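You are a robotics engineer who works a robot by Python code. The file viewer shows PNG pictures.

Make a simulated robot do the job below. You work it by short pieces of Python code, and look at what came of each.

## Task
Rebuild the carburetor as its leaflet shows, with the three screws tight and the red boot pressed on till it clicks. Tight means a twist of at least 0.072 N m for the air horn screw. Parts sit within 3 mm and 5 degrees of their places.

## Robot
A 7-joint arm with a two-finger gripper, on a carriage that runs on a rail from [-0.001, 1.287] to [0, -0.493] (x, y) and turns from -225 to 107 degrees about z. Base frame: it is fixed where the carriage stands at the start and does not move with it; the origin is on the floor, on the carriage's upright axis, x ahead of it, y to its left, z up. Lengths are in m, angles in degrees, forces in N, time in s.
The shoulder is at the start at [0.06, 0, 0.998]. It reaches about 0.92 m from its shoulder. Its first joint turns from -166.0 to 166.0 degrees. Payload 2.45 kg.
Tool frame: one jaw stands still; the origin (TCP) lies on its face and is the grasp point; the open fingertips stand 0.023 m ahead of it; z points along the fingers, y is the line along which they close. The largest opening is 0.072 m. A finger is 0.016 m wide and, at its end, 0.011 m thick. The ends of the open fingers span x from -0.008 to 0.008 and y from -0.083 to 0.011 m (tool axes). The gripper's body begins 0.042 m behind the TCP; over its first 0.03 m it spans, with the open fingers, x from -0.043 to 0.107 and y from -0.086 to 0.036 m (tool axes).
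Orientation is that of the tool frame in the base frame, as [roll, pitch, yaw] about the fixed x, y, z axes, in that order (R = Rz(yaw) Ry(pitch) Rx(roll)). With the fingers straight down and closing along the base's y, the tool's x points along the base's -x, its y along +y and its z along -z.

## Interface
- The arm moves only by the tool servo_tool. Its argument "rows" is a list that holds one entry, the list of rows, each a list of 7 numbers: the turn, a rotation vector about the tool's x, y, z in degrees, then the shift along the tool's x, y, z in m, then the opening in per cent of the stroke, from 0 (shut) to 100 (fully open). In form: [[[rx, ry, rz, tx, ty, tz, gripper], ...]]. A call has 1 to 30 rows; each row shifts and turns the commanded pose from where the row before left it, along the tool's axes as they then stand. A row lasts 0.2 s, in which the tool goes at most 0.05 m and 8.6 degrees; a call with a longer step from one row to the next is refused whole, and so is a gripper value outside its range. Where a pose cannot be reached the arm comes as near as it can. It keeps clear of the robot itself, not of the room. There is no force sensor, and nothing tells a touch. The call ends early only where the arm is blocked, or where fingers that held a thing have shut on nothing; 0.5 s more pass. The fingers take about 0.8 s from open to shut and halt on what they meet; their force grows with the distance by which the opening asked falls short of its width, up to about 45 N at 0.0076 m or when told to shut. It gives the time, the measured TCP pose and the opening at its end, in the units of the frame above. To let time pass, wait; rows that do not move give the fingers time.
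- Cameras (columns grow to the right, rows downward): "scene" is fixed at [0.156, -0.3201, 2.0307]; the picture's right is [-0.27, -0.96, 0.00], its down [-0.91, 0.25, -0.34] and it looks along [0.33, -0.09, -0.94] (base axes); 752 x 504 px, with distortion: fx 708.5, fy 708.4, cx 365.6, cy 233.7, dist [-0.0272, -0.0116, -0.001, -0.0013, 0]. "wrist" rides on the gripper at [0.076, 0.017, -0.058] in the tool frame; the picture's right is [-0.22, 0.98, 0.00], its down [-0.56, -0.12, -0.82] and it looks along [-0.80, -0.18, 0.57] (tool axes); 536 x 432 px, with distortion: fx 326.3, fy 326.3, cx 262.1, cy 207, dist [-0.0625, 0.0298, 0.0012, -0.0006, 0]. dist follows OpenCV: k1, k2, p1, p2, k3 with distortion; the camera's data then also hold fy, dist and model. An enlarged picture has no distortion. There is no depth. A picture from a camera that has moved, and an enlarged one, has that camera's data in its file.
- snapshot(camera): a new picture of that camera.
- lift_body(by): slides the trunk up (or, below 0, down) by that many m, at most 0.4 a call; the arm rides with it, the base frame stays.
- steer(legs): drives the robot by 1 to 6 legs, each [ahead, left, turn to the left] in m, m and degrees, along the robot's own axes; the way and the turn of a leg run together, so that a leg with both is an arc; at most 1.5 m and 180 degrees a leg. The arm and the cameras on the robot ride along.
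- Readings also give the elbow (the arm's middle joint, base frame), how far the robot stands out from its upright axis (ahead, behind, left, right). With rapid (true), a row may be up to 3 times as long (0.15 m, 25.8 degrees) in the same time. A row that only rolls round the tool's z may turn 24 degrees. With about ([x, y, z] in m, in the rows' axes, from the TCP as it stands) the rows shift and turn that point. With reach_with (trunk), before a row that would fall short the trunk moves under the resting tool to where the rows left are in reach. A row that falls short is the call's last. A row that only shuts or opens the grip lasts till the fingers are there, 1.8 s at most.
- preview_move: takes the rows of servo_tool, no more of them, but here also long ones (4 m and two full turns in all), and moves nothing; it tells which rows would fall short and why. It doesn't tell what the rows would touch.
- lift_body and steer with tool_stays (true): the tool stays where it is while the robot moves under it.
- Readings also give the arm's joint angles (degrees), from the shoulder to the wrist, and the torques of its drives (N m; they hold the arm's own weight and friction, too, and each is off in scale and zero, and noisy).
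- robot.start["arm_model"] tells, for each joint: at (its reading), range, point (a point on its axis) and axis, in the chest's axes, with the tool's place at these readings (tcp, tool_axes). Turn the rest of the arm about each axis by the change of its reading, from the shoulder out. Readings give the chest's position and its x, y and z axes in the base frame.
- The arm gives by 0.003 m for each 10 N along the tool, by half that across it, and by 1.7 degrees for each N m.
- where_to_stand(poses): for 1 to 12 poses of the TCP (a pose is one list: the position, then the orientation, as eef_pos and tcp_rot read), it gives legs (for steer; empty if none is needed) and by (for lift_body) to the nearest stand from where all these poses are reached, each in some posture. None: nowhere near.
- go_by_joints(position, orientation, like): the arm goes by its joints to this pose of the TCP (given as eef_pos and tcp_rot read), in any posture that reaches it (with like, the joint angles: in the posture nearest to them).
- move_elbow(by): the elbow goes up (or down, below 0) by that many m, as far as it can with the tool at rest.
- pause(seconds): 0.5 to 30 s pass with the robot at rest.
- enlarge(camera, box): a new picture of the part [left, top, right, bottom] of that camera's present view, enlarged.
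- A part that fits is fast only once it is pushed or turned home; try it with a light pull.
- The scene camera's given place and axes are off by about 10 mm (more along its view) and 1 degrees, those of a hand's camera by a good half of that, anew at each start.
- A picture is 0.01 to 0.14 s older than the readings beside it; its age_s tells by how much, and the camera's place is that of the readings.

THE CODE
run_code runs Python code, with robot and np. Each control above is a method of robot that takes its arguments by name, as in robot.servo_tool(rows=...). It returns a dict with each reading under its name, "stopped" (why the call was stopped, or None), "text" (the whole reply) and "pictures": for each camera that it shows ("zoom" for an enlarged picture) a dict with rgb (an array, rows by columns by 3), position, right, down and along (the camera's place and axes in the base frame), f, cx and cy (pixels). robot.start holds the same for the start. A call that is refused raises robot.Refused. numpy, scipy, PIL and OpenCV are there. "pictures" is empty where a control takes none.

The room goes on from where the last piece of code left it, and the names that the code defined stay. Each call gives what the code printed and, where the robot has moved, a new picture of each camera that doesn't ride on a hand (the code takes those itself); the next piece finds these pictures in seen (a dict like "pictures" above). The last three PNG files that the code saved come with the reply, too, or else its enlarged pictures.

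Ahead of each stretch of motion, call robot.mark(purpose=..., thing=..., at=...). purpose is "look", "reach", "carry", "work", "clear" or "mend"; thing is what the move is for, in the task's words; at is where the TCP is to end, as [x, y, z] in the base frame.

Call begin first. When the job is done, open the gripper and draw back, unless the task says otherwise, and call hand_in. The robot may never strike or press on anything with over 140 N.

Request:
begin()

```text
The code runs in /workdir/runs/start0.
time: 0.0
eef_pos: [0.0699, -0.4102, 1.2385]
tcp_rot: [180.0, 0.0, -180.0]
opening: 0.0721
joint angles: [73.0, 7.0, -17.9, 85.8, -31.4, 106.0, -124.4]
joint torques: [0.84, -13.09, -0.2, -8.01, 0.23, -0.3, 0.08]
elbow: [0.074, -0.0869, 1.396]
trunk travel left (down, up): [-0.481, 0.109]
robot x, y, heading: [-0.0007, -0.0024, -0.2]
stands out: [0.219, 0.228, 1.497, 0.703]
chest position: [0.0005, 0.0001, 0.9985]
chest axes: [[1.0, 0.0, 0.0], [0.0, 1.0, 0.0], [0.0, 0.0, 1.0]]
at 0 s; pictures: scene
```

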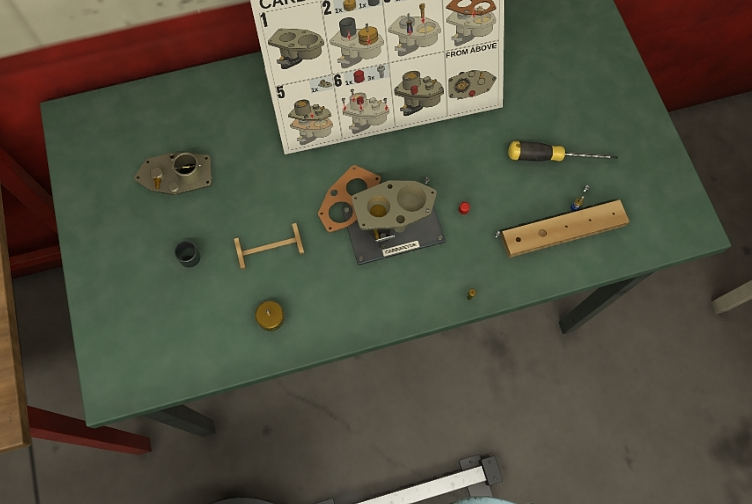

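```python
print(robot.start.keys())
for k,v in robot.start.items():
    if k!='pictures': print(k, v)
for c,p in robot.start['pictures'].items():
    print(c, {k:v for k,v in p.items() if k!='rgb'})
z=robot.enlarge(camera='scene', box=[245,0,515,160])
print({k:(v if k!='rgb' else v.shape) for k,v in z['pictures']['zoom'].items()})
z=robot.enlarge(camera='scene', box=[300,150,480,280])
z=robot.enlarge(camera='scene', box=[450,120,650,310])
```

```text
dict_keys(['stopped', 'text', 'time', 'eef_pos', 'tcp_rot', 'opening', 'joint angles', 'joint torques', 'elbow', 'trunk travel left (down, up)', 'robot x, y, heading', 'stands out', 'chest position', 'chest axes', 'pictures', 'arm_model'])
stopped None
text time: 0.0
eef_pos: [0.0699, -0.4102, 1.2385]
tcp_rot: [180.0, 0.0, -180.0]
opening: 0.0721
joint angles: [73.0, 7.0, -17.9, 85.8, -31.4, 106.0, -124.4]
joint torques: [0.84, -13.09, -0.2, -8.01, 0.23, -0.3, 0.08]
elbow: [0.074, -0.0869, 1.396]
trunk travel left (down, up): [-0.481, 0.109]
robot x, y, heading: [-0.0007, -0.0024, -0.2]
stands out: [0.219, 0.228, 1.497, 0.703]
chest position: [0.0005, 0.0001, 0.9985]
chest axes: [[1.0, 0.0, 0.0], [0.0, 1.0, 0.0], [0.0, 0.0, 1.0]]
time 0.0
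eef_pos [0.0699, -0.4102, 1.2385]
tcp_rot [180.0, 0.0, -180.0]
opening 0.0721
joint angles [73.0, 7.0, -17.9, 85.8, -31.4, 106.0, -124.4]
joint torques [0.84, -13.09, -0.2, -8.01, 0.23, -0.3, 0.08]
elbow [0.074, -0.0869, 1.396]
trunk travel left (down, up) [-0.481, 0.109]
robot x, y, heading [-0.0007, -0.0024, -0.2]
stands out [0.219, 0.228, 1.497, 0.703]
chest position [0.0005, 0.0001, 0.9985]
chest axes [[1.0, 0.0, 0.0], [0.0, 1.0, 0.0], [0.0, 0.0, 1.0]]
arm_model {'at': [72.99, 6.98, -17.87, 85.84, -31.43, 106.0, -124.4], 'range': [[-164.0, 164.0], [-84.0, 118.0], [-147.0, 147.0], [2.0, 147.0], [-164.0, 164.0], [-164.0, 164.0], [-172.0, 172.0]], 'point': [[0.06, 0.0, -0.1684], [0.06, 0.0, 0.0], [0.0643, -0.0141, 0.1209], [0.0738, -0.0852, 0.3984], [0.0737, -0.1905, 0.4322], [0.0705, -0.4106, 0.4226], [0.0705, -0.4106, 0.3526]], 'axis': [[0.0, 0.0, -1.0], [0.9563, 0.2925, 0.0], [0.0355, -0.1162, 0.9926], [0.9992, -0.0129, -0.0373], [-0.0145, -0.999, -0.0433], [0.7145, -0.4894, -0.5], [0.0002, -0.0001, -1.0]], 'slides': [False, False, False, False, False, False, False], 'tcp': [0.0705, -0.4107, 0.241], 'tool_axes': [[-1.0, 0.0001, -0.0002], [0.0001, 1.0, -0.0001], [0.0002, -0.0001, -1.0]]}
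scene {'position': array([ 0.156 , -0.3201,  2.0307]), 'right': array([-0.2696, -0.963 ,  0.    ]), 'down': array([-0.9064,  0.2538, -0.3376]), 'along': array([ 0.3251, -0.091 , -0.9413]), 'f': 708.5, 'cx': 365.6, 'cy': 233.7, 'fy': 708.4, 'dist': array([-0.0272, -0.0116, -0.001 , -0.0013,  0.    ]), 'model': 'radial', 'age_s': 0.027}
wrist {'position': array([-0.006 , -0.3947,  1.2963]), 'right': array([0.2172, 0.9761, 0.    ]), 'down': array([ 0.56  , -0.1246,  0.819 ]), 'along': array([ 0.7994, -0.1779, -0.5738]), 'f': 326.3, 'cx': 262.1, 'cy': 207.0, 'fy': 326.3, 'dist': array([-0.0625,  0.0298,  0.0012, -0.0006,  0.    ]), 'model': 'radial', 'age_s': 0.054}
{'position': array([ 0.156 , -0.3201,  2.0307]), 'right': array([-0.2696, -0.963 ,  0.    ]), 'down': array([-0.9064,  0.2538, -0.3376]), 'along': array([ 0.3251, -0.091 , -0.9413]), 'f': 1966.0, 'cx': 335.2, 'cy': 679.3, 'age_s': 0.027, 'rgb': (503, 752, 3)}
at 0 s; pictures: 002_zoom.png, 003_zoom.png, 004_zoom.png
```

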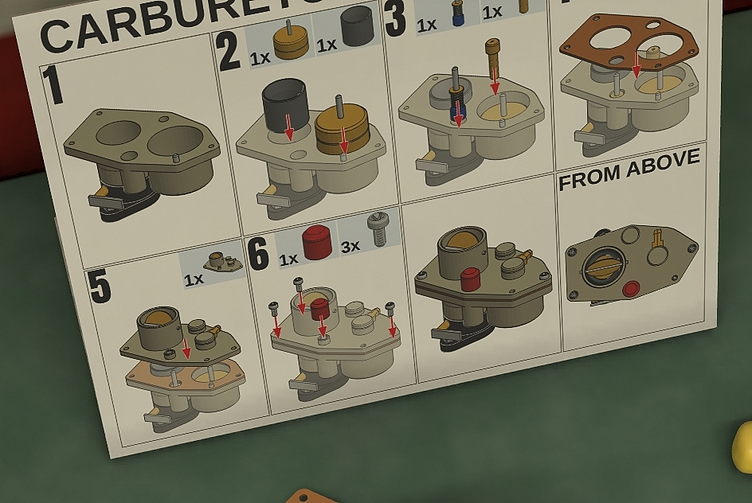

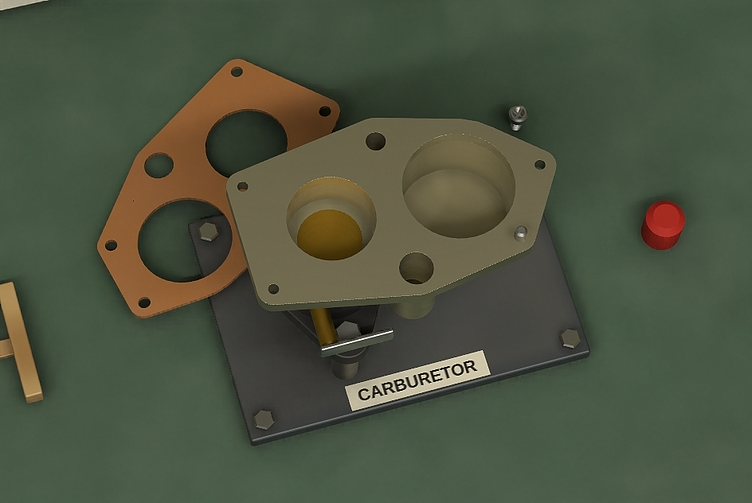

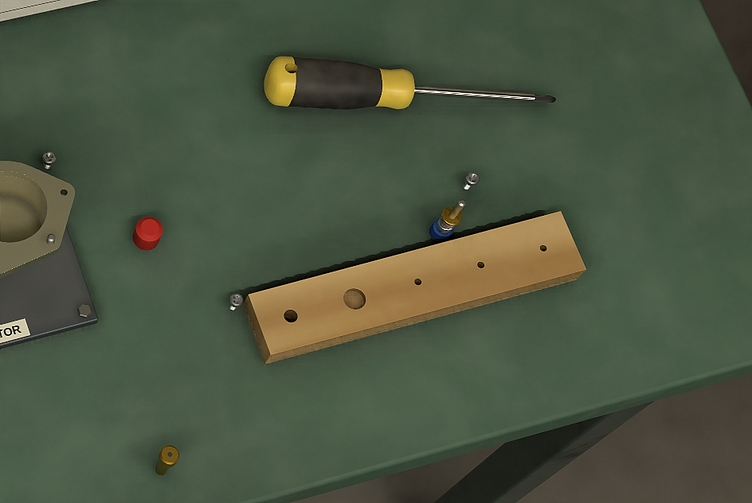

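```python
from PIL import Image
def save(p,name):
    Image.fromarray(p['rgb']).save(name)
save(robot.start['pictures']['wrist'],'w0.png')
z=robot.enlarge(camera='scene', box=[120,130,320,340]); save(z['pictures']['zoom'],'a.png')
z=robot.enlarge(camera='wrist', box=[200,50,536,320]); save(z['pictures']['zoom'],'b.png')
```

```text
at 0 s; pictures: w0.png, a.png, b.png
```

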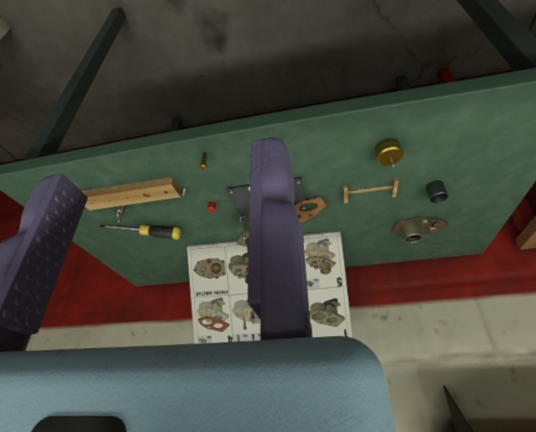

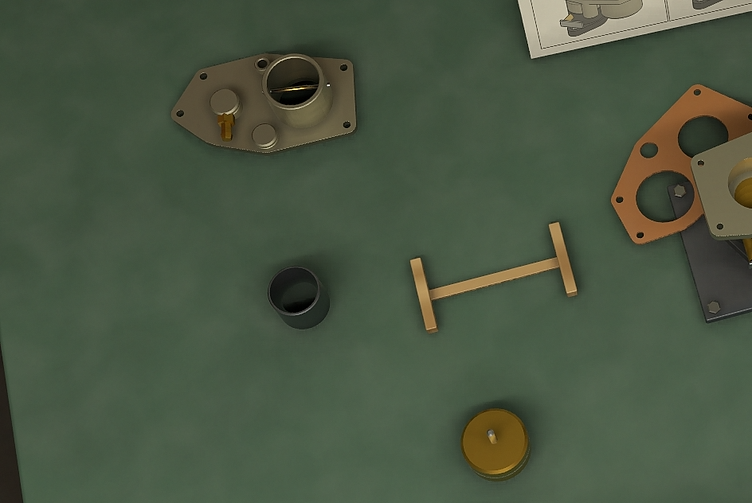

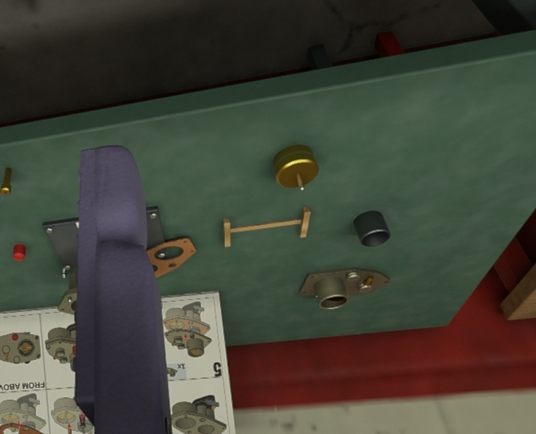

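```python
for n,b in (('a',[315,0,445,80]),('b',[385,0,515,110]),('c',[275,55,405,150])):
    z=robot.enlarge(camera='scene', box=b); save(z['pictures']['zoom'],n+'.png')
```

```text
at 0 s; pictures: a.png, b.png, c.png
```

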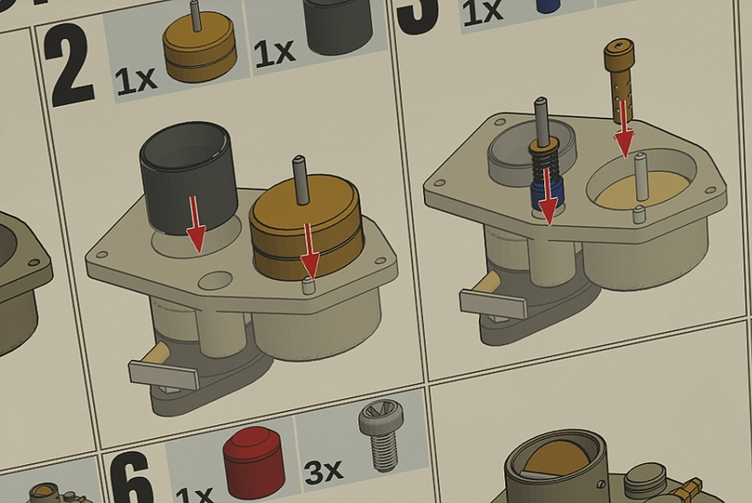

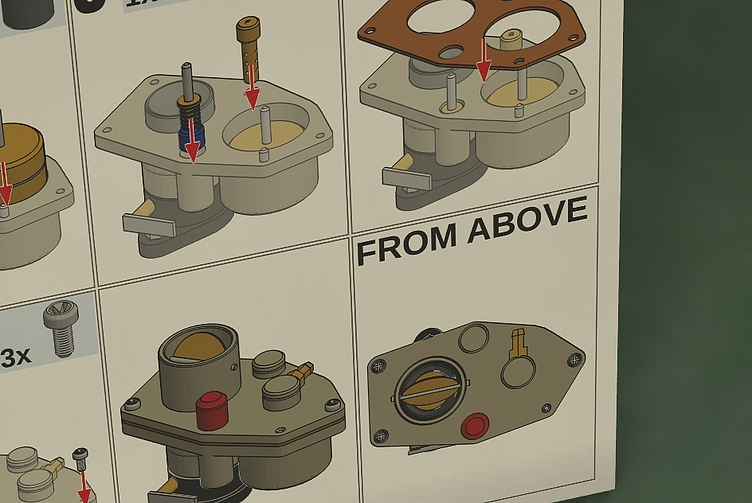

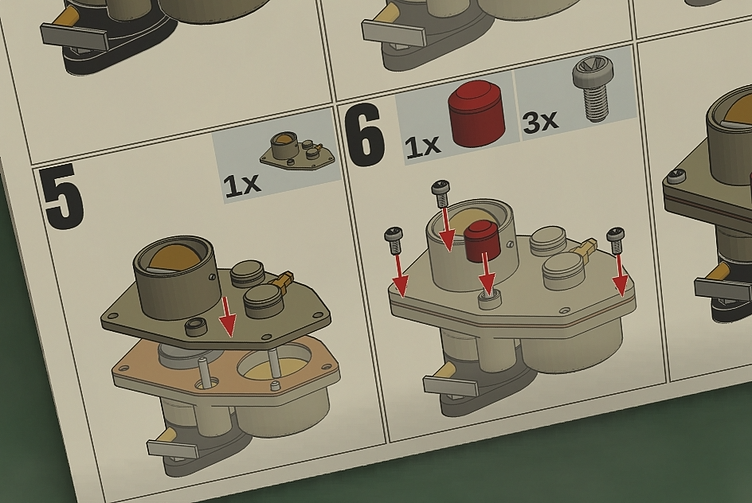

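```python
import cv2, pickle
Z={}
def zoom(cam,cx,cy,w,name=None):
    W,H=(752,504) if cam=='scene' else (536,432)
    h=w*H/W
    b=[cx-w/2,cy-h/2,cx+w/2,cy+h/2]
    if b[0]<0: b[2]-=b[0]; b[0]=0
    if b[1]<0: b[3]-=b[1]; b[1]=0
    if b[2]>W: b[0]-=b[2]-W; b[2]=W
    if b[3]>H: b[1]-=b[3]-H; b[3]=H
    r=robot.enlarge(camera=cam, box=[int(round(x)) for x in b])
    p=r['pictures']['zoom']
    if name: Z[name]=p; save(p,name+'.png')
    return p
zoom('scene',440,190,70,'s1'); zoom('scene',580,198,60,'s2'); zoom('scene',350,200,110,'s3')
for k in Z: print({a:b for a,b in Z[k].items() if a in('f','cx','cy')}, Z[k]['rgb'].shape)
```

```text
{'f': 7594.6, 'cx': -422.4, 'cy': 720.7} (503, 752, 3)
{'f': 8773.9, 'cx': -2290.0, 'cy': 694.8} (503, 752, 3)
{'f': 4818.1, 'cx': 482.0, 'cy': 480.6} (503, 752, 3)
at 0 s; pictures: s1.png, s2.png, s3.png
```

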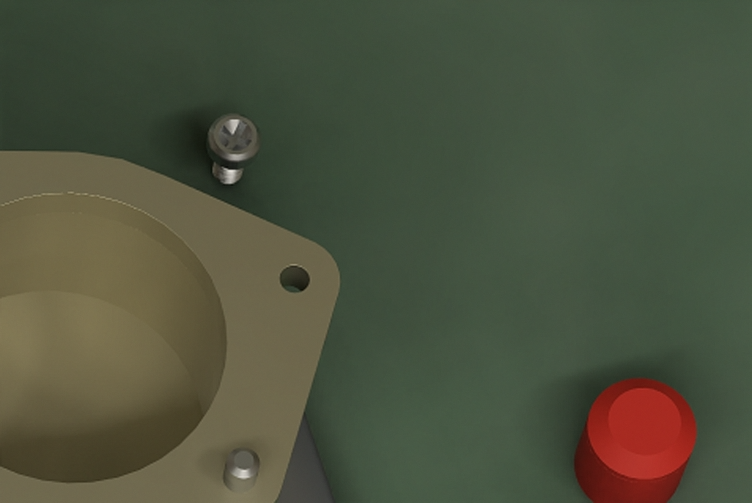

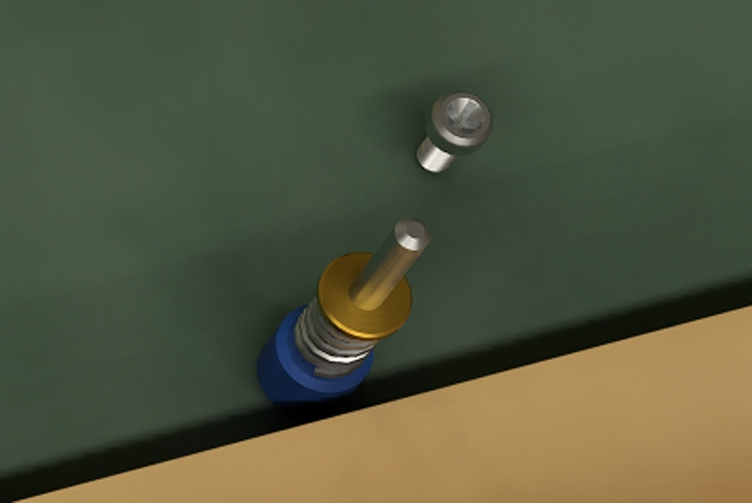

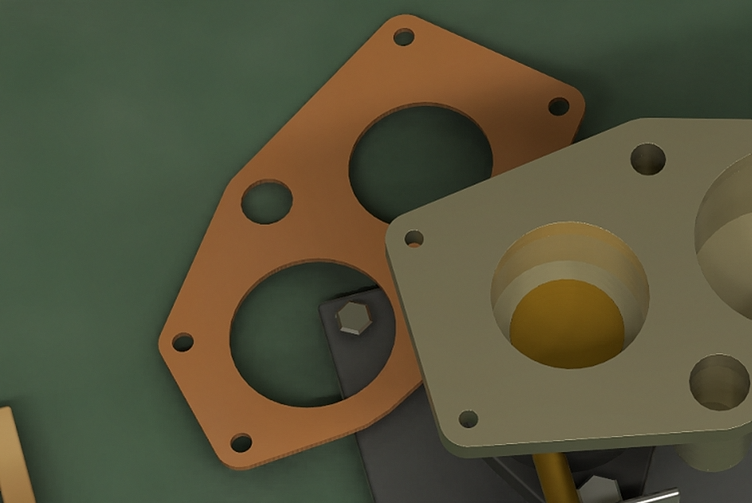

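```python
zoom('scene',175,172,100,'s4'); zoom('scene',562,152,125,'s5'); zoom('scene',396,215,125,'s6')
```

```text
at 0 s; pictures: s4.png, s5.png, s6.png
```

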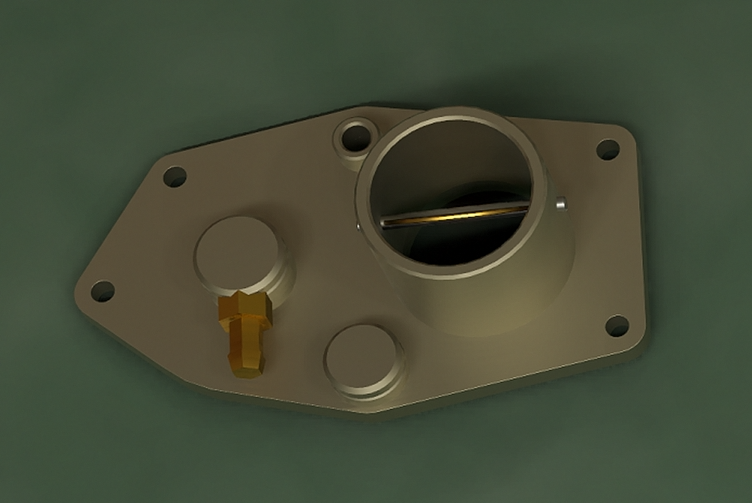

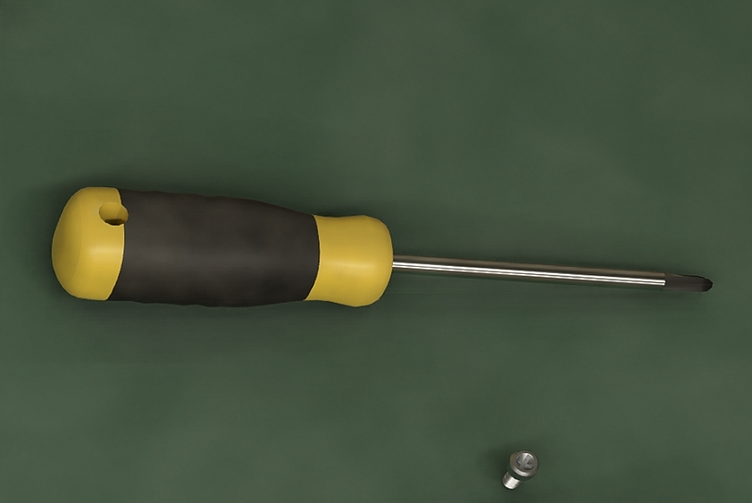

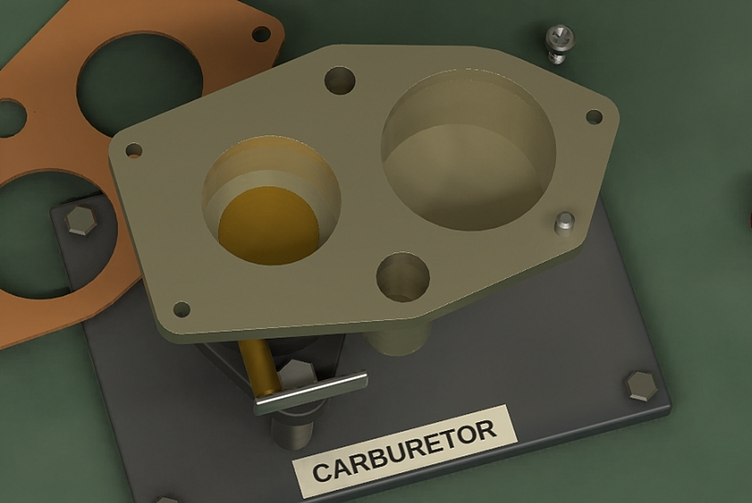

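```python
zoom('scene',188,253,70,'s7'); zoom('scene',270,315,70,'s8'); zoom('scene',485,263,125,'s9')
```

```text
at 0 s; pictures: s7.png, s8.png, s9.png
```

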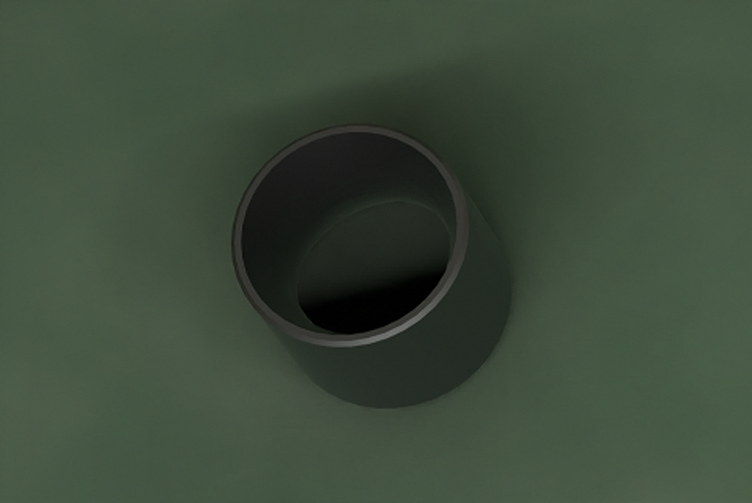

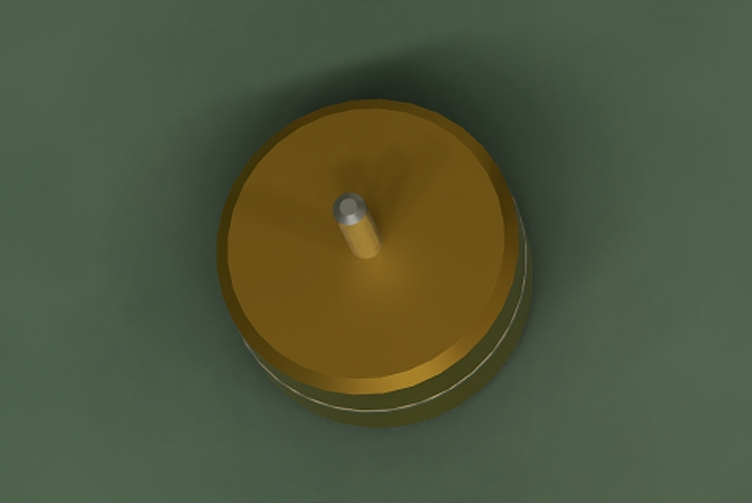

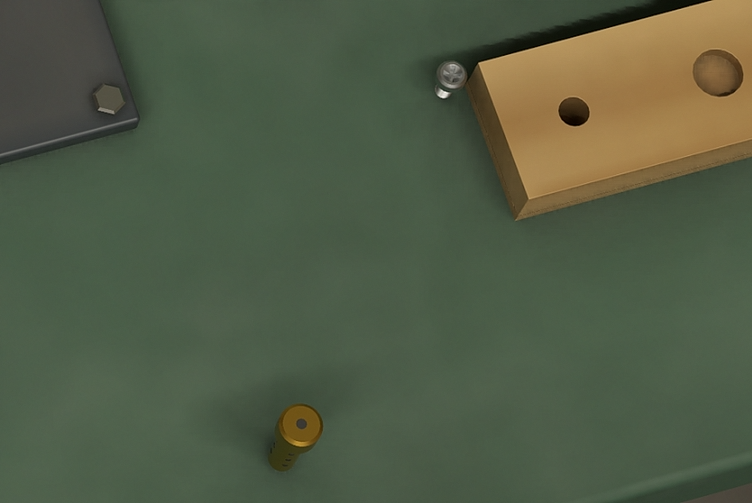

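```python
zoom('wrist',400,190,130,'w1'); zoom('wrist',170,200,140,'w2'); zoom('wrist',280,205,120,'w3')
```

```text
at 0 s; pictures: w1.png, w2.png, w3.png
```

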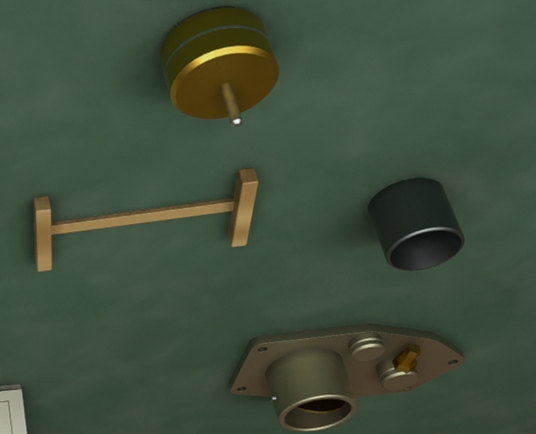

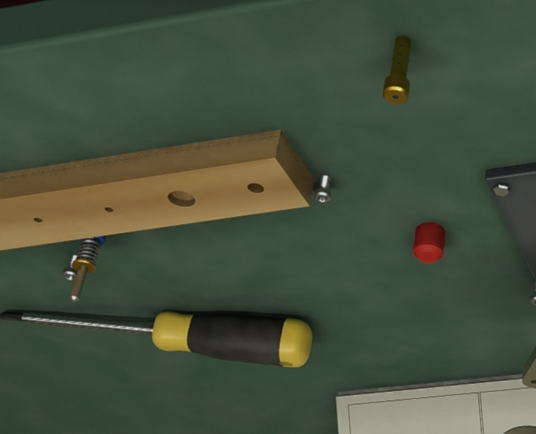

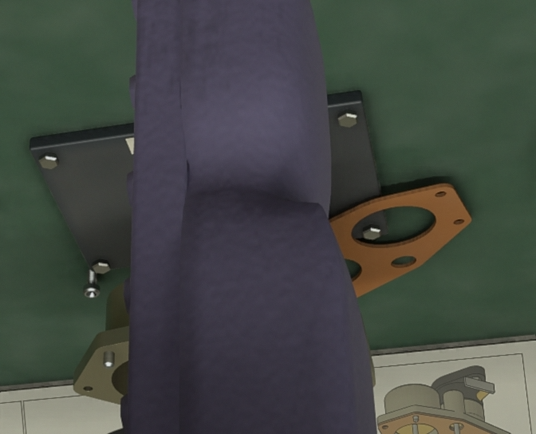

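```python
from scipy.spatial.transform import Rotation as Rot
from scipy.optimize import least_squares
np.set_printoptions(precision=4, suppress=True, linewidth=150)
def Rof(r): return Rot.from_euler('xyz', r, degrees=True).as_matrix()
def camR(p):
    M=np.stack([p['right'],p['down'],p['along']],1); u,s,vt=np.linalg.svd(M); return u@vt
def nrm(p,u,v):
    if 'dist' in p:
        K=np.array([[p['f'],0,p['cx']],[0,p.get('fy',p['f']),p['cy']],[0,0,1]])
        x=cv2.undistortPoints(np.array([[[u,v]]],float),K,np.array(p['dist']))[0,0]
        return np.array([x[0],x[1],1.])
    return np.array([(u-p['cx'])/p['f'],(v-p['cy'])/p['f'],1.])
def ray0(p,u,v):
    d=camR(p)@nrm(p,u,v); return np.array(p['position']), d/np.linalg.norm(d)
def tri(rays):
    A=np.zeros((3,3));b=np.zeros(3)
    for o,d in rays:
        M=np.eye(3)-np.outer(d,d);A+=M;b+=M@o
    x=np.linalg.solve(A,b)
    return x,[np.linalg.norm(np.cross(x-o,d)) for o,d in rays]
OBS=[]
def ob(pic,**kw):
    for n,(u,v) in kw.items(): OBS.append((pic,n,u,v))
zoom('scene',270,246,100,'s10'); zoom('scene',396,235,125,'s11'); zoom('scene',565,225,150,'s12')
ob('s4',hornA=(608,150),hornB=(617.5,326),hornC=(102,291.5),hornD=(174.5,177),horntop=(451.5,192),horncap=(361,356))
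ob('w1',hornA=(241.5,389),hornB=(262,349),hornC=(453,362.5),horntop=(317.5,412),floatpin=(237,122.5),venttop=(425.5,248.5),horncap=(367,349.5))
ob('s8',floatpin=(348,206)); ob('s7',venttop=(349.5,234))
ob('s9',jettop=(301.5,424),screw2=(452,73.5),blk1=(574,111.5),blk2=(718,73))
ob('w2',jettop=(395.5,97),screw2=(323,198),blk1=(255.5,188),blk2=(181.5,198.5),boottop=(428.5,255),plungtop=(74.5,298.5),screw3=(69,275.5))
ob('s1',boottop=(645,421),screw1=(235,134),bodyC=(294.5,279),dowel=(243,461))
ob('s2',plungtop=(413.5,230),screw3=(464,116))
ob('s3',gA=(182.5,342),gB=(241,442),gpump=(267,201.5),boltFL=(353,317))
ob('w3',gA=(459,221.5),gB=(440.5,194),gpump=(403,262.5),boltFL=(372,234.5),screw1=(91.5,294),bodyC=(88,388.5),dowel=(108.5,364),boltNR=(49,162.5))
ob('s6',boltNR=(642,385))
names=sorted({o[1] for o in OBS})
for n in names:
    rs=[ray0(Z[o[0]],o[2],o[3]) for o in OBS if o[1]==n]
    if len(rs)>1: x,e=tri(rs); print(n,x,np.round(e[0],4))
R0=Rof(robot.start['tcp_rot']); p=Z['w1']
print(R0.T@(p['position']-robot.start['eef_pos']), R0.T@camR(p))
```

```text
blk1 [ 0.4642 -0.6879  0.8936] 0.0107
blk2 [ 0.4634 -0.7309  0.8944] 0.0105
bodyC [ 0.5573 -0.5558  0.9759] 0.0107
boltFL [ 0.6073 -0.4234  0.8753] 0.0116
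boltNR [ 0.51   -0.5648  0.88  ] 0.0112
boottop [ 0.5509 -0.6218  0.8879] 0.0109
dowel [ 0.5298 -0.5386  0.9805] 0.0106
floatpin [ 0.4624 -0.2493  0.9053] 0.0103
gA [ 0.6162 -0.3795  0.8675] 0.0114
gB [ 0.5835 -0.3869  0.8724] 0.0114
gpump [ 0.648  -0.411   0.8678] 0.0117
hornA [ 0.7796 -0.204   0.8656] 0.0112
hornB [ 0.7332 -0.1966  0.8644] 0.0111
hornC [ 0.7777 -0.0765  0.8633] 0.0108
horncap [ 0.7408 -0.1354  0.8683] 0.0109
horntop [ 0.7625 -0.1685  0.8966] 0.0105
jettop [ 0.3953 -0.5803  0.9089] 0.0108
plungtop [ 0.4978 -0.8087  0.9265] 0.01
screw1 [ 0.62   -0.5746  0.8835] 0.0114
screw2 [ 0.4868 -0.6599  0.8878] 0.0108
screw3 [ 0.5232 -0.8381  0.8905] 0.0105
venttop [ 0.6057 -0.1367  0.8888] 0.0102
[ 0.0759  0.0155 -0.0578] [[-0.2172 -0.5601 -0.7995]
 [ 0.9761 -0.1246 -0.1779]
 [ 0.     -0.819   0.5738]]
at 0 s; pictures: s10.png, s11.png, s12.png
```

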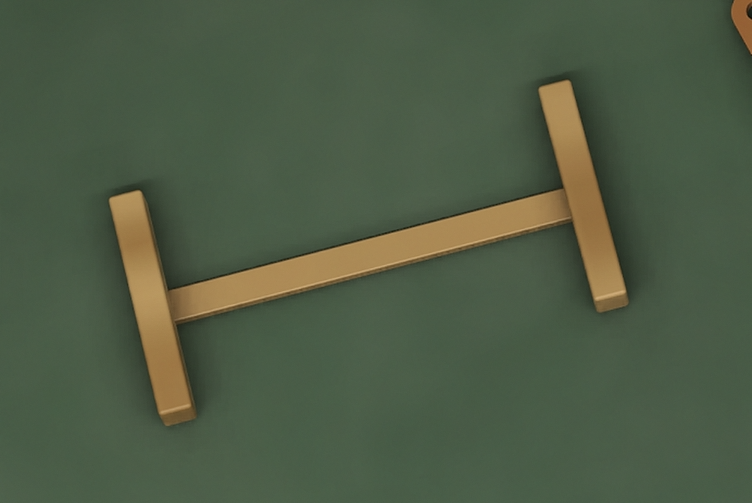

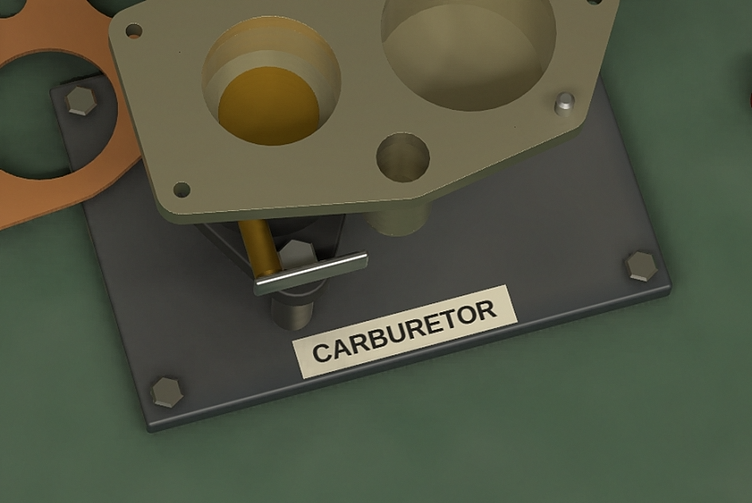

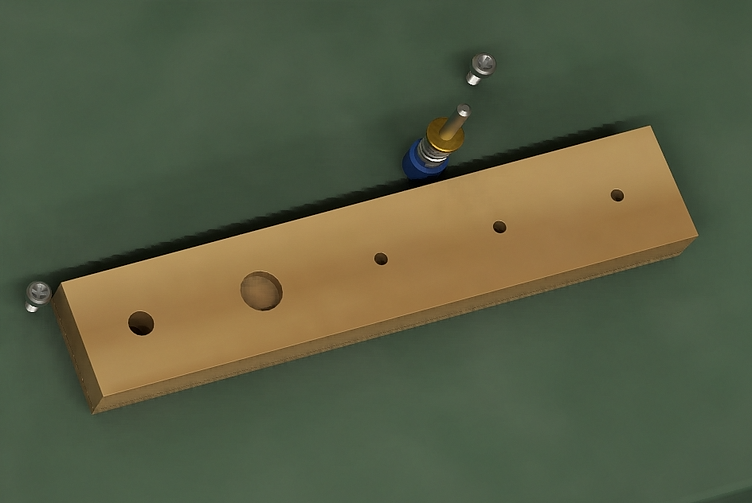

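```python
zoom('wrist',275,180,130,'f0'); zoom('wrist',60,215,120,'f1'); zoom('wrist',270,290,180,'f2')
for i in range(5):
    r=robot.snapshot(camera='wrist'); print({k:v for k,v in r.items() if k not in('pictures',)})
```

```text
{'stopped': None, 'text': 'taken', 'taken': ''}
{'stopped': None, 'text': 'taken', 'taken': ''}
{'stopped': None, 'text': 'taken', 'taken': ''}
{'stopped': None, 'text': 'taken', 'taken': ''}
{'stopped': None, 'text': 'taken', 'taken': ''}
at 0 s; pictures: f0.png, f1.png, f2.png
```

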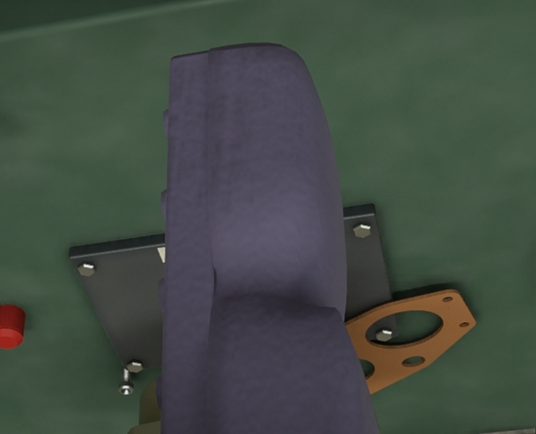

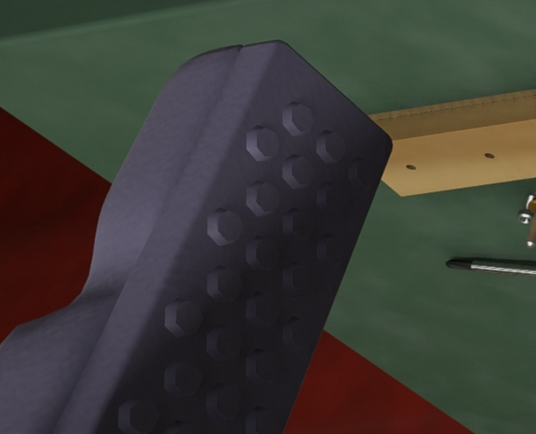

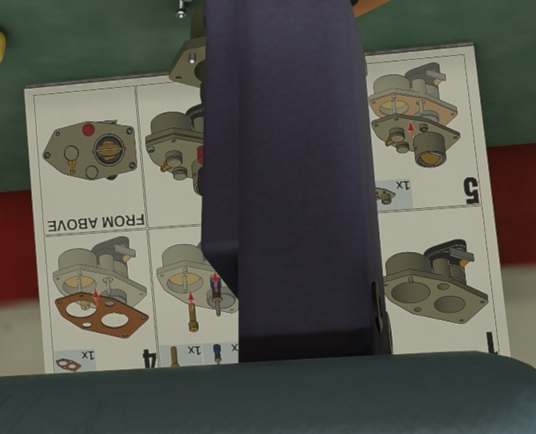

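```python
from scipy.spatial.transform import Slerp
S={'r':robot.start}
CMD={'p':np.array(robot.start['eef_pos'],float),'R':Rof(robot.start['tcp_rot']),'g':100.}
POSE={k:(np.array(robot.start['eef_pos']),Rof(robot.start['tcp_rot'])) for k in Z}
CAM={k:('scene' if k[0]=='s' else 'wrist') for k in Z}
def Rdown(yaw):
    # yaw: direction (deg) of the tool's x (camera side) in the base frame
    return Rof([180,0,yaw])
def gp(w): return float(np.clip(w/0.072*100,0,100))
def rows_from(poses,p=None,R=None):
    p=CMD['p'] if p is None else p; R=CMD['R'] if R is None else R
    rows=[]
    for q,Q,g in poses:
        rv=Rot.from_matrix(R.T@Q).as_rotvec(degrees=True); t=R.T@(q-p)
        rows.append([*map(float,rv),*map(float,t),float(g)]); p,R=q,Q
    return rows
def path(wps,v=0.04,w=7.5,blend=0.03,ease=True):
    """wps: list of (p,R,g); rounded corners, eased ends"""
    P=[CMD['p']];Rs=[CMD['R']];G=[CMD['g']]
    for p,R,g in wps:
        P.append(np.array(p,float) if p is not None else P[-1]);Rs.append(R if R is not None else Rs[-1]);G.append(g if g is not None else G[-1])
    T=[0.]
    for i in range(1,len(P)):
        a=np.degrees(Rot.from_matrix(Rs[i-1].T@Rs[i]).magnitude())
        T.append(T[-1]+max(np.linalg.norm(P[i]-P[i-1])/v,a/w,1e-3))
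    T=np.array(T);P=np.array(P);sl=Slerp(T,Rot.from_matrix(np.array(Rs)))
    lin=lambda t: np.array([np.interp(t,T,P[:,k]) for k in range(3)])
    def pos(t):
        for i in range(1,len(P)-1):
            l0=np.linalg.norm(P[i]-P[i-1]);l1=np.linalg.norm(P[i+1]-P[i])
            if min(l0,l1)<1e-6 or blend<=0: continue
            a=(T[i]-T[i-1])*min(0.45,blend/l0);b=(T[i+1]-T[i])*min(0.45,blend/l1)
            if T[i]-a<t<T[i]+b:
                s=(t-T[i]+a)/(a+b)
                return (1-s)**2*lin(T[i]-a)+2*s*(1-s)*P[i]+s*s*lin(T[i]+b)
        return lin(t)
    n=max(1,int(np.ceil(T[-1])))
    while True:
        wt=np.ones(n)
        if ease and n>=2:
            for i in range(n): wt[i]=min(1,(i+1)/2.,(n-i)/3.)
        if wt.sum()>=T[-1] or (n==1 and T[-1]<=1): break
        n+=1
    ts=np.minimum(np.cumsum(wt)/wt.sum()*T[-1],T[-1])
    return [(pos(t),sl(t).as_matrix(),float(np.interp(t,T,G))) for t in ts]
def rep(r,quiet=False):
    S['r']=r
    e=np.array(r['eef_pos'])-CMD['p']; a=Rot.from_matrix(Rof(r['tcp_rot'])@CMD['R'].T).as_rotvec(degrees=True)
    if not quiet:
        print('t',r['time'],'pos',r['eef_pos'],'rot',r['tcp_rot'],'open',r['opening'],'| err mm',np.round(e*1000,1),'deg',np.round(a,2),'stopped',r['stopped'])
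        print('   q',r['joint angles'],'tau',r['joint torques'],'chest',r['chest position'])
    return r
def run(poses,quiet=False,**kw):
    for i in range(0,len(poses),30):
        ch=poses[i:i+30]
        r=robot.servo_tool(rows=[rows_from(ch)],**kw)
        CMD['p'],CMD['R'],CMD['g']=np.array(ch[-1][0]),ch[-1][1],ch[-1][2]
        rep(r,quiet)
        if r['stopped']:
            print('STOPPED',r['text']); raise RuntimeError('stopped')
    return r
def go(*wps,quiet=False,**kw): return run(path(wps,**kw),quiet=quiet)
def prev(*wps,**kw):
    ps=path(wps,**kw)
    n=len(ps)
    if n>30: ps=[ps[i] for i in np.unique(np.linspace(0,n-1,30).round().astype(int))]
    r=robot.preview_move(rows=[rows_from(ps)]); print(n,'rows:',r['text']); return r
_zoom=zoom
def zoom(cam,cx,cy,w,name=None):
    p=_zoom(cam,cx,cy,w,name)
    if name: POSE[name]=(np.array(S['r']['eef_pos']),Rof(S['r']['tcp_rot'])); CAM[name]=cam
    return p
def snap(cam,name):
    p=robot.snapshot(camera=cam)['pictures'][cam]; Z[name]=p; save(p,name+'.png')
    POSE[name]=(np.array(S['r']['eef_pos']),Rof(S['r']['tcp_rot'])); CAM[name]=cam
    return p
Z['S0']=robot.start['pictures']['scene'];CAM['S0']='scene'
def onz0(pic,u,v,z):
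    o,d=ray0(Z[pic],u,v); return o+d*(z-o[2])/d[2]
for n,uv in dict(leafL=(284,154),leafR=(503,108),tabNL=(85,425),tabNR=(731,246),tabFL=(41,102)).items(): print(n,onz0('S0',*uv,0.865))
prev(([0.33,-0.32,1.13],Rdown(180),50))
for poses in ([[0.46,-0.25,0.92,180,0,180],[0.55,-0.52,1.05,180,0,180],[0.6,-0.137,0.9,180,0,180],[0.5,-0.81,0.93,180,0,180],[0.66,-0.44,0.89,180,0,180]],[[0.76,-0.17,0.9,180,0,180],[0.55,-0.47,1.08,180,0,0]],[[0.76,-0.17,0.9,180,0,180],[0.52,-0.84,0.9,180,0,180]]):
    print(robot.where_to_stand(poses=poses)['text'])
```

```text
leafL [ 0.7472 -0.3313  0.865 ]
leafR [ 0.7298 -0.7478  0.865 ]
tabNL [0.3658 0.0879 0.865 ]
tabNR [ 0.3633 -1.044   0.865 ]
tabFL [0.977  0.0848 0.865 ]
9 rows: every row is in reach
legs: [[0.0002, -0.3744, 0.0]]
by: 0.1
legs: None
by: None
legs: None
by: None
at 0 s; pictures: scene
```

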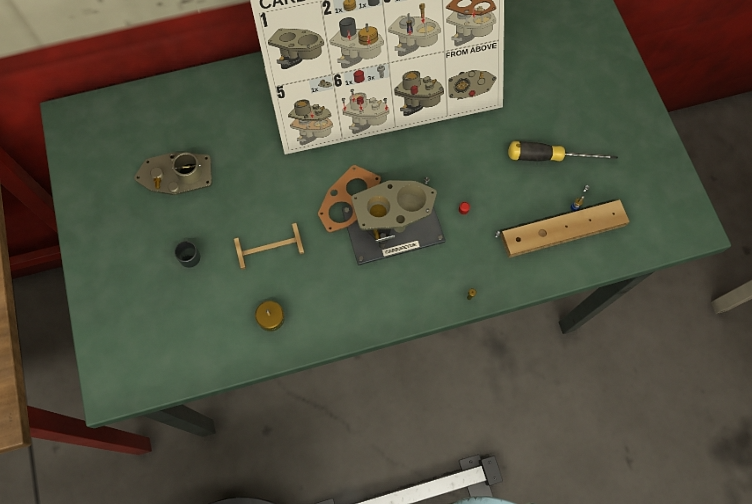

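```python
AM=robot.start['arm_model']
A_at=np.array(AM['at']);A_pt=np.array(AM['point']);A_ax=np.array(AM['axis']);A_ax/=np.linalg.norm(A_ax,axis=1)[:,None];A_rg=np.array(AM['range'])
A_R=np.array(AM['tool_axes']).T
def fk(q,chest):
    R=np.eye(3);t=np.zeros(3);pts=[];axs=[]
    for i in range(7):
        pts.append(R@A_pt[i]+t+chest);axs.append(R@A_ax[i])
        Ri=Rot.from_rotvec(A_ax[i]*np.radians(q[i]-A_at[i])).as_matrix()
        t=t+R@(A_pt[i]-Ri@A_pt[i]);R=R@Ri
    return R@np.array(AM['tcp'])+t+chest,R@A_R,np.array(pts),np.array(axs)
def ik(q,chest,p,R,it=30):
    q=np.array(q,float)
    for _ in range(it):
        p0,R0,pts,axs=fk(q,chest)
        e=np.r_[p-p0,0.3*Rot.from_matrix(R@R0.T).as_rotvec()]
        if np.linalg.norm(e)<1e-5: break
        J=np.vstack([np.cross(axs,p0-pts).T,0.3*axs.T])
        q=np.clip(q+np.degrees(J.T@np.linalg.solve(J@J.T+1e-4*np.eye(6),e)),A_rg[:,0],A_rg[:,1])
    return q,np.linalg.norm(e)
def sim(q,chest,wps):
    chest=np.array(chest,float);p,R,_,_=fk(q,chest)
    for w in wps:
        P,Q=w[0],w[1];c2=np.array(w[2],float) if len(w)>2 else chest
        sl=Slerp([0,1],Rot.from_matrix([R,Q]))
        for s in np.linspace(0,1,15)[1:]:
            q,e=ik(q,chest+(c2-chest)*s,p+(np.array(P)-p)*s,sl(s).as_matrix())
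        chest=c2;p,R=np.array(P),Q
        print(np.round(P,3),np.round(q,0),'err %.4f'%e,'elbow',np.round(fk(q,chest)[2][3],3))
    return q
c0=[0,0,0.9985]
sim(A_at,c0,[([0.33,-0.32,1.13],Rdown(180)),([0.33,-0.32,1.13],Rdown(180),[0,-0.4,1.0]),([0.46,-0.25,0.92],Rdown(180)),([0.56,-0.52,1.0],Rdown(180)),([0.6,-0.137,0.9],Rdown(180)),([0.5,-0.81,0.93],Rdown(180)),([0.66,-0.44,0.89],Rdown(180)),([0.76,-0.17,0.9],Rdown(180),[0,-0.2,1.05])])
for poses in ([[0.76,-0.17,0.9,180,0,180]],[[0.75,-0.17,0.9,180,0,90]],[[0.55,-0.47,1.08,180,0,0]]):
    print(robot.where_to_stand(poses=poses)['text'])
prev(([0.33,-0.32,1.13],Rdown(180),50),([0.76,-0.17,0.9],Rdown(180),50))
```

```text
[ 0.33 -0.32  1.13] [ 49.   9.  -1. 102. -23.  81. -73.] err 0.0000 elbow [ 0.127 -0.078  1.393]
[ 0.33 -0.32  1.13] [ 25. -12.  35. 123. -15.  79. -17.] err 0.0000 elbow [ 0.019 -0.356  1.403]
[ 0.46 -0.25  0.92] [  6.  30.  34. 120. -39.  44.  35.] err 0.0000 elbow [ 0.292 -0.403  1.335]
[ 0.56 -0.52  1.  ] [ 37.  32.  35.  97. -40.  67. -14.] err 0.0000 elbow [ 0.267 -0.531  1.326]
[ 0.6   -0.137  0.9  ] [ -9.  50.  31.  81. -46.  66.  28.] err 0.0000 elbow [ 0.387 -0.331  1.234]
[ 0.5  -0.81  0.93] [ 60.  48.  31.  80. -46.  70. -44.] err 0.0000 elbow [ 0.237 -0.672  1.247]
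[ 0.66 -0.44  0.89] [ 21.  51.  30.  81. -46.  65.  -1.] err 0.0000 elbow [ 0.381 -0.503  1.229]
[ 0.76 -0.17  0.9 ] [  7.  69.  27.  47. -50.  82. -10.] err 0.0000 elbow [ 0.45  -0.229  1.165]
legs: None
by: None
legs: [[0.0, -0.0744, 0.0]]
by: 0.1
legs: [[0.0001, -0.2244, 0.0]]
by: 0.1
22 rows: every row is in reach
at 0 s; pictures: scene
```

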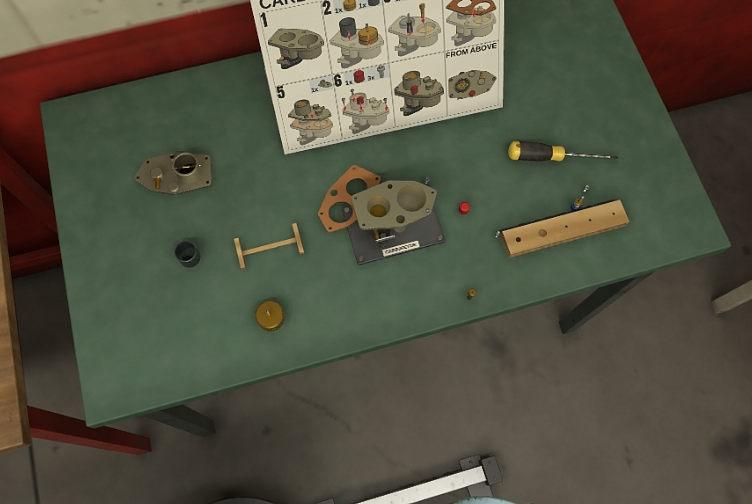

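```python
robot.mark(purpose='reach',thing='float',at=[0.46,-0.25,0.915])
go(([0.33,-0.32,1.13],Rdown(172),100))
snap('wrist','W1'); snap('scene','S1');
```

```text
t 2.3 pos [0.3311, -0.3237, 1.13] rot [-179.9, -0.2, 172.1] open 0.0721 | err mm [ 1.1 -3.7  0. ] deg [-0.07  0.21  0.1 ] stopped None
   q [47.2, 9.6, -3.2, 101.3, -23.2, 82.0, -66.1] tau [0.26, -14.82, 0.22, -7.93, 0.23, -0.36, 0.09] chest [0.0005, 0.0001, 0.9985]
at 2 s; pictures: scene, W1.png, S1.png
```

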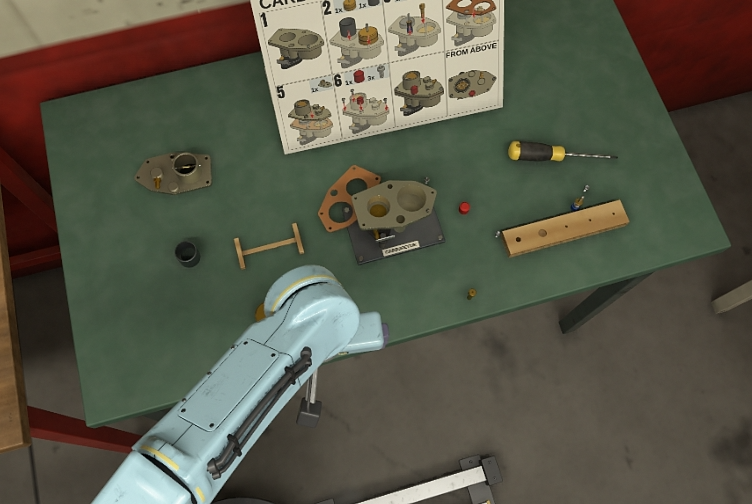

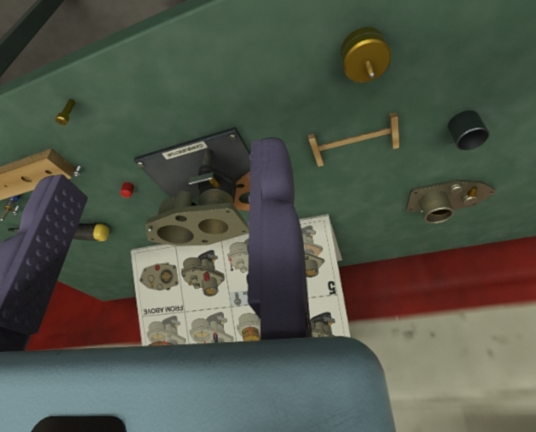

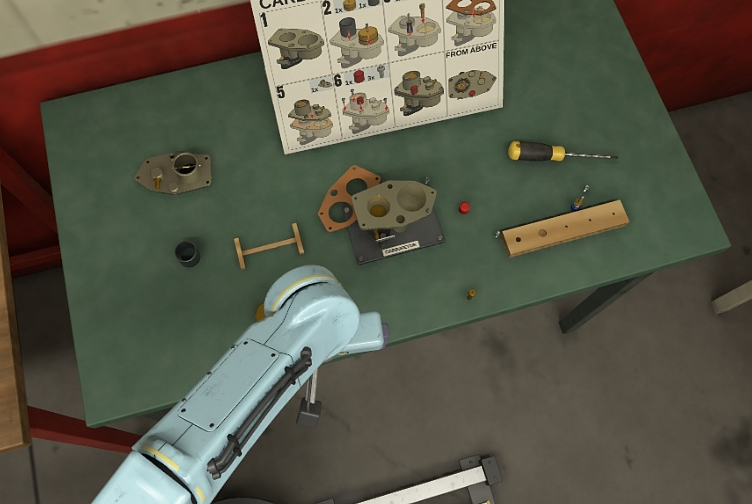

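```python
print(S['r']['text']); print(S['r']['pictures'].keys())
zoom('wrist',185,190,150,'w4'); zoom('wrist',450,165,150,'w5'); zoom('wrist',358,98,175,'w6')
for k in ('W1','w4','w5','w6'):
    p=Z[k];P,R=POSE[k]
    print(k,p['position'],R.T@(p['position']-P),(R.T@camR(p)).ravel(),p['age_s'])
```

```text
time: 2.3
eef_pos: [0.3311, -0.3237, 1.13]
tcp_rot: [-179.9, -0.2, 172.1]
opening: 0.0721
joint angles: [47.2, 9.6, -3.2, 101.3, -23.2, 82.0, -66.1]
joint torques: [0.26, -14.82, 0.22, -7.93, 0.23, -0.36, 0.09]
elbow: [0.1298, -0.0791, 1.3907]
joints allow a turn about the tool's z of: [240.0, -110.0]
trunk travel left (down, up): [-0.481, 0.109]
robot x, y, heading: [-0.0007, -0.0024, -0.2]
stands out: [0.391, 0.228, 1.497, 0.703]
chest position: [0.0005, 0.0001, 0.9985]
chest axes: [[1.0, 0.0, 0.0], [0.0, 1.0, 0.0001], [0.0, -0.0001, 1.0]]
dict_keys([])
W1 [ 0.2579 -0.2964  1.1897] [ 0.0765  0.0169 -0.0595] [-0.2179 -0.56   -0.7993  0.976  -0.1243 -0.1789  0.0008 -0.8191  0.5736] 0.052
w4 [ 0.2579 -0.2964  1.1897] [ 0.0765  0.0169 -0.0595] [-0.2179 -0.56   -0.7993  0.976  -0.1243 -0.1789  0.0008 -0.8191  0.5736] 0.052
w5 [ 0.2579 -0.2964  1.1897] [ 0.0765  0.0169 -0.0595] [-0.2179 -0.56   -0.7993  0.976  -0.1243 -0.1789  0.0008 -0.8191  0.5736] 0.052
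w6 [ 0.2579 -0.2964  1.1897] [ 0.0765  0.0169 -0.0595] [-0.2179 -0.56   -0.7993  0.976  -0.1243 -0.1789  0.0008 -0.8191  0.5736] 0.052
at 2 s; pictures: w4.png, w5.png, w6.png
```

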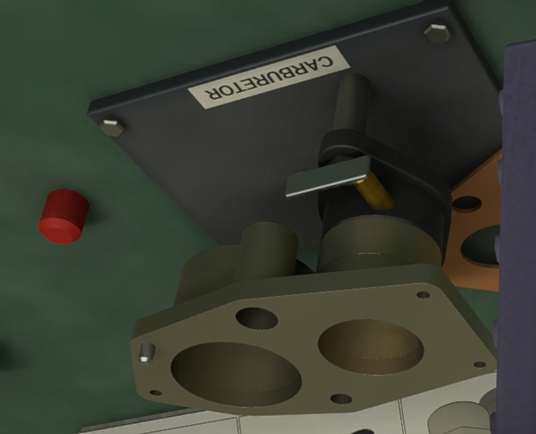

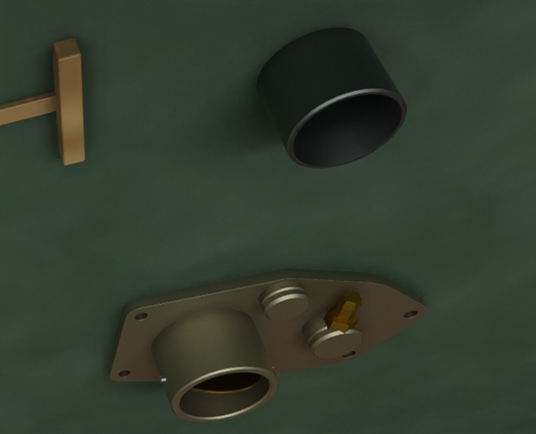

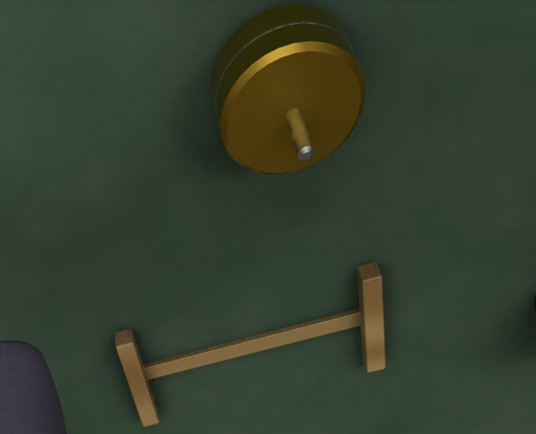

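```python
import time
def mosaic(cam,name,box=None,k=4):
    W,H=(752,504) if cam=='scene' else (536,432)
    if box is None: box=[0,0,W,350] if cam=='wrist' else [0,0,W,H]
    w,h=W/k,H/k
    nx=max(1,int(np.ceil((box[2]-box[0]-w)/(w*0.97)))+1);ny=max(1,int(np.ceil((box[3]-box[1]-h)/(h*0.97)))+1)
    tiles=[_zoom(cam,x,y,w) for y in np.linspace(box[1]+h/2,box[3]-h/2,ny) for x in np.linspace(box[0]+w/2,box[2]-w/2,nx)]
    f=(708.5 if cam=='scene' else 326.3)*k
    x0=min(-t['cx']/t['f'] for t in tiles);x1=max((t['rgb'].shape[1]-t['cx'])/t['f'] for t in tiles)
    y0=min(-t['cy']/t['f'] for t in tiles);y1=max((t['rgb'].shape[0]-t['cy'])/t['f'] for t in tiles)
    cx,cy=round(-x0*f),round(-y0*f);sz=(int((x1-x0)*f),int((y1-y0)*f))
    acc=np.zeros((sz[1],sz[0],3),np.float32);ws=np.zeros((sz[1],sz[0]),np.float32)
    for t in tiles:
        s=f/t['f'];M=np.array([[s,0,cx-s*t['cx']],[0,s,cy-s*t['cy']]])
        hh,ww=t['rgb'].shape[:2]
        wt=np.outer(np.minimum(np.minimum(np.arange(hh),np.arange(hh)[::-1]),30),np.minimum(np.minimum(np.arange(ww),np.arange(ww)[::-1]),30)).astype(np.float32)
        a=cv2.warpAffine(wt,M,sz);acc+=cv2.warpAffine(t['rgb'].astype(np.float32),M,sz,flags=cv2.INTER_CUBIC,borderMode=cv2.BORDER_REPLICATE)*a[...,None];ws+=a
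    p={kk:tiles[0][kk] for kk in('position','right','down','along')}
    p.update(f=f,cx=cx,cy=cy,rgb=np.clip(acc/np.maximum(ws,1e-6)[...,None],0,255).astype(np.uint8),r=S['r'],cmd=(CMD['p'].copy(),CMD['R'].copy()))
    Z[name]=p;CAM[name]=cam;POSE[name]=(np.array(S['r']['eef_pos']),Rof(S['r']['tcp_rot']))
    return p
t=time.time();p=mosaic('wrist','M1');print(time.time()-t,p['rgb'].shape)
t=time.time();p=mosaic('scene','MS',[310,130,640,265],6);print(time.time()-t,p['rgb'].shape)
save(Z['M1'],'M1.png');save(Z['MS'],'MS.png')
```

```text
22.425034523010254 (1455, 2219, 3)
6.437744379043579 (815, 1992, 3)
at 2 s; pictures: MS.png
```

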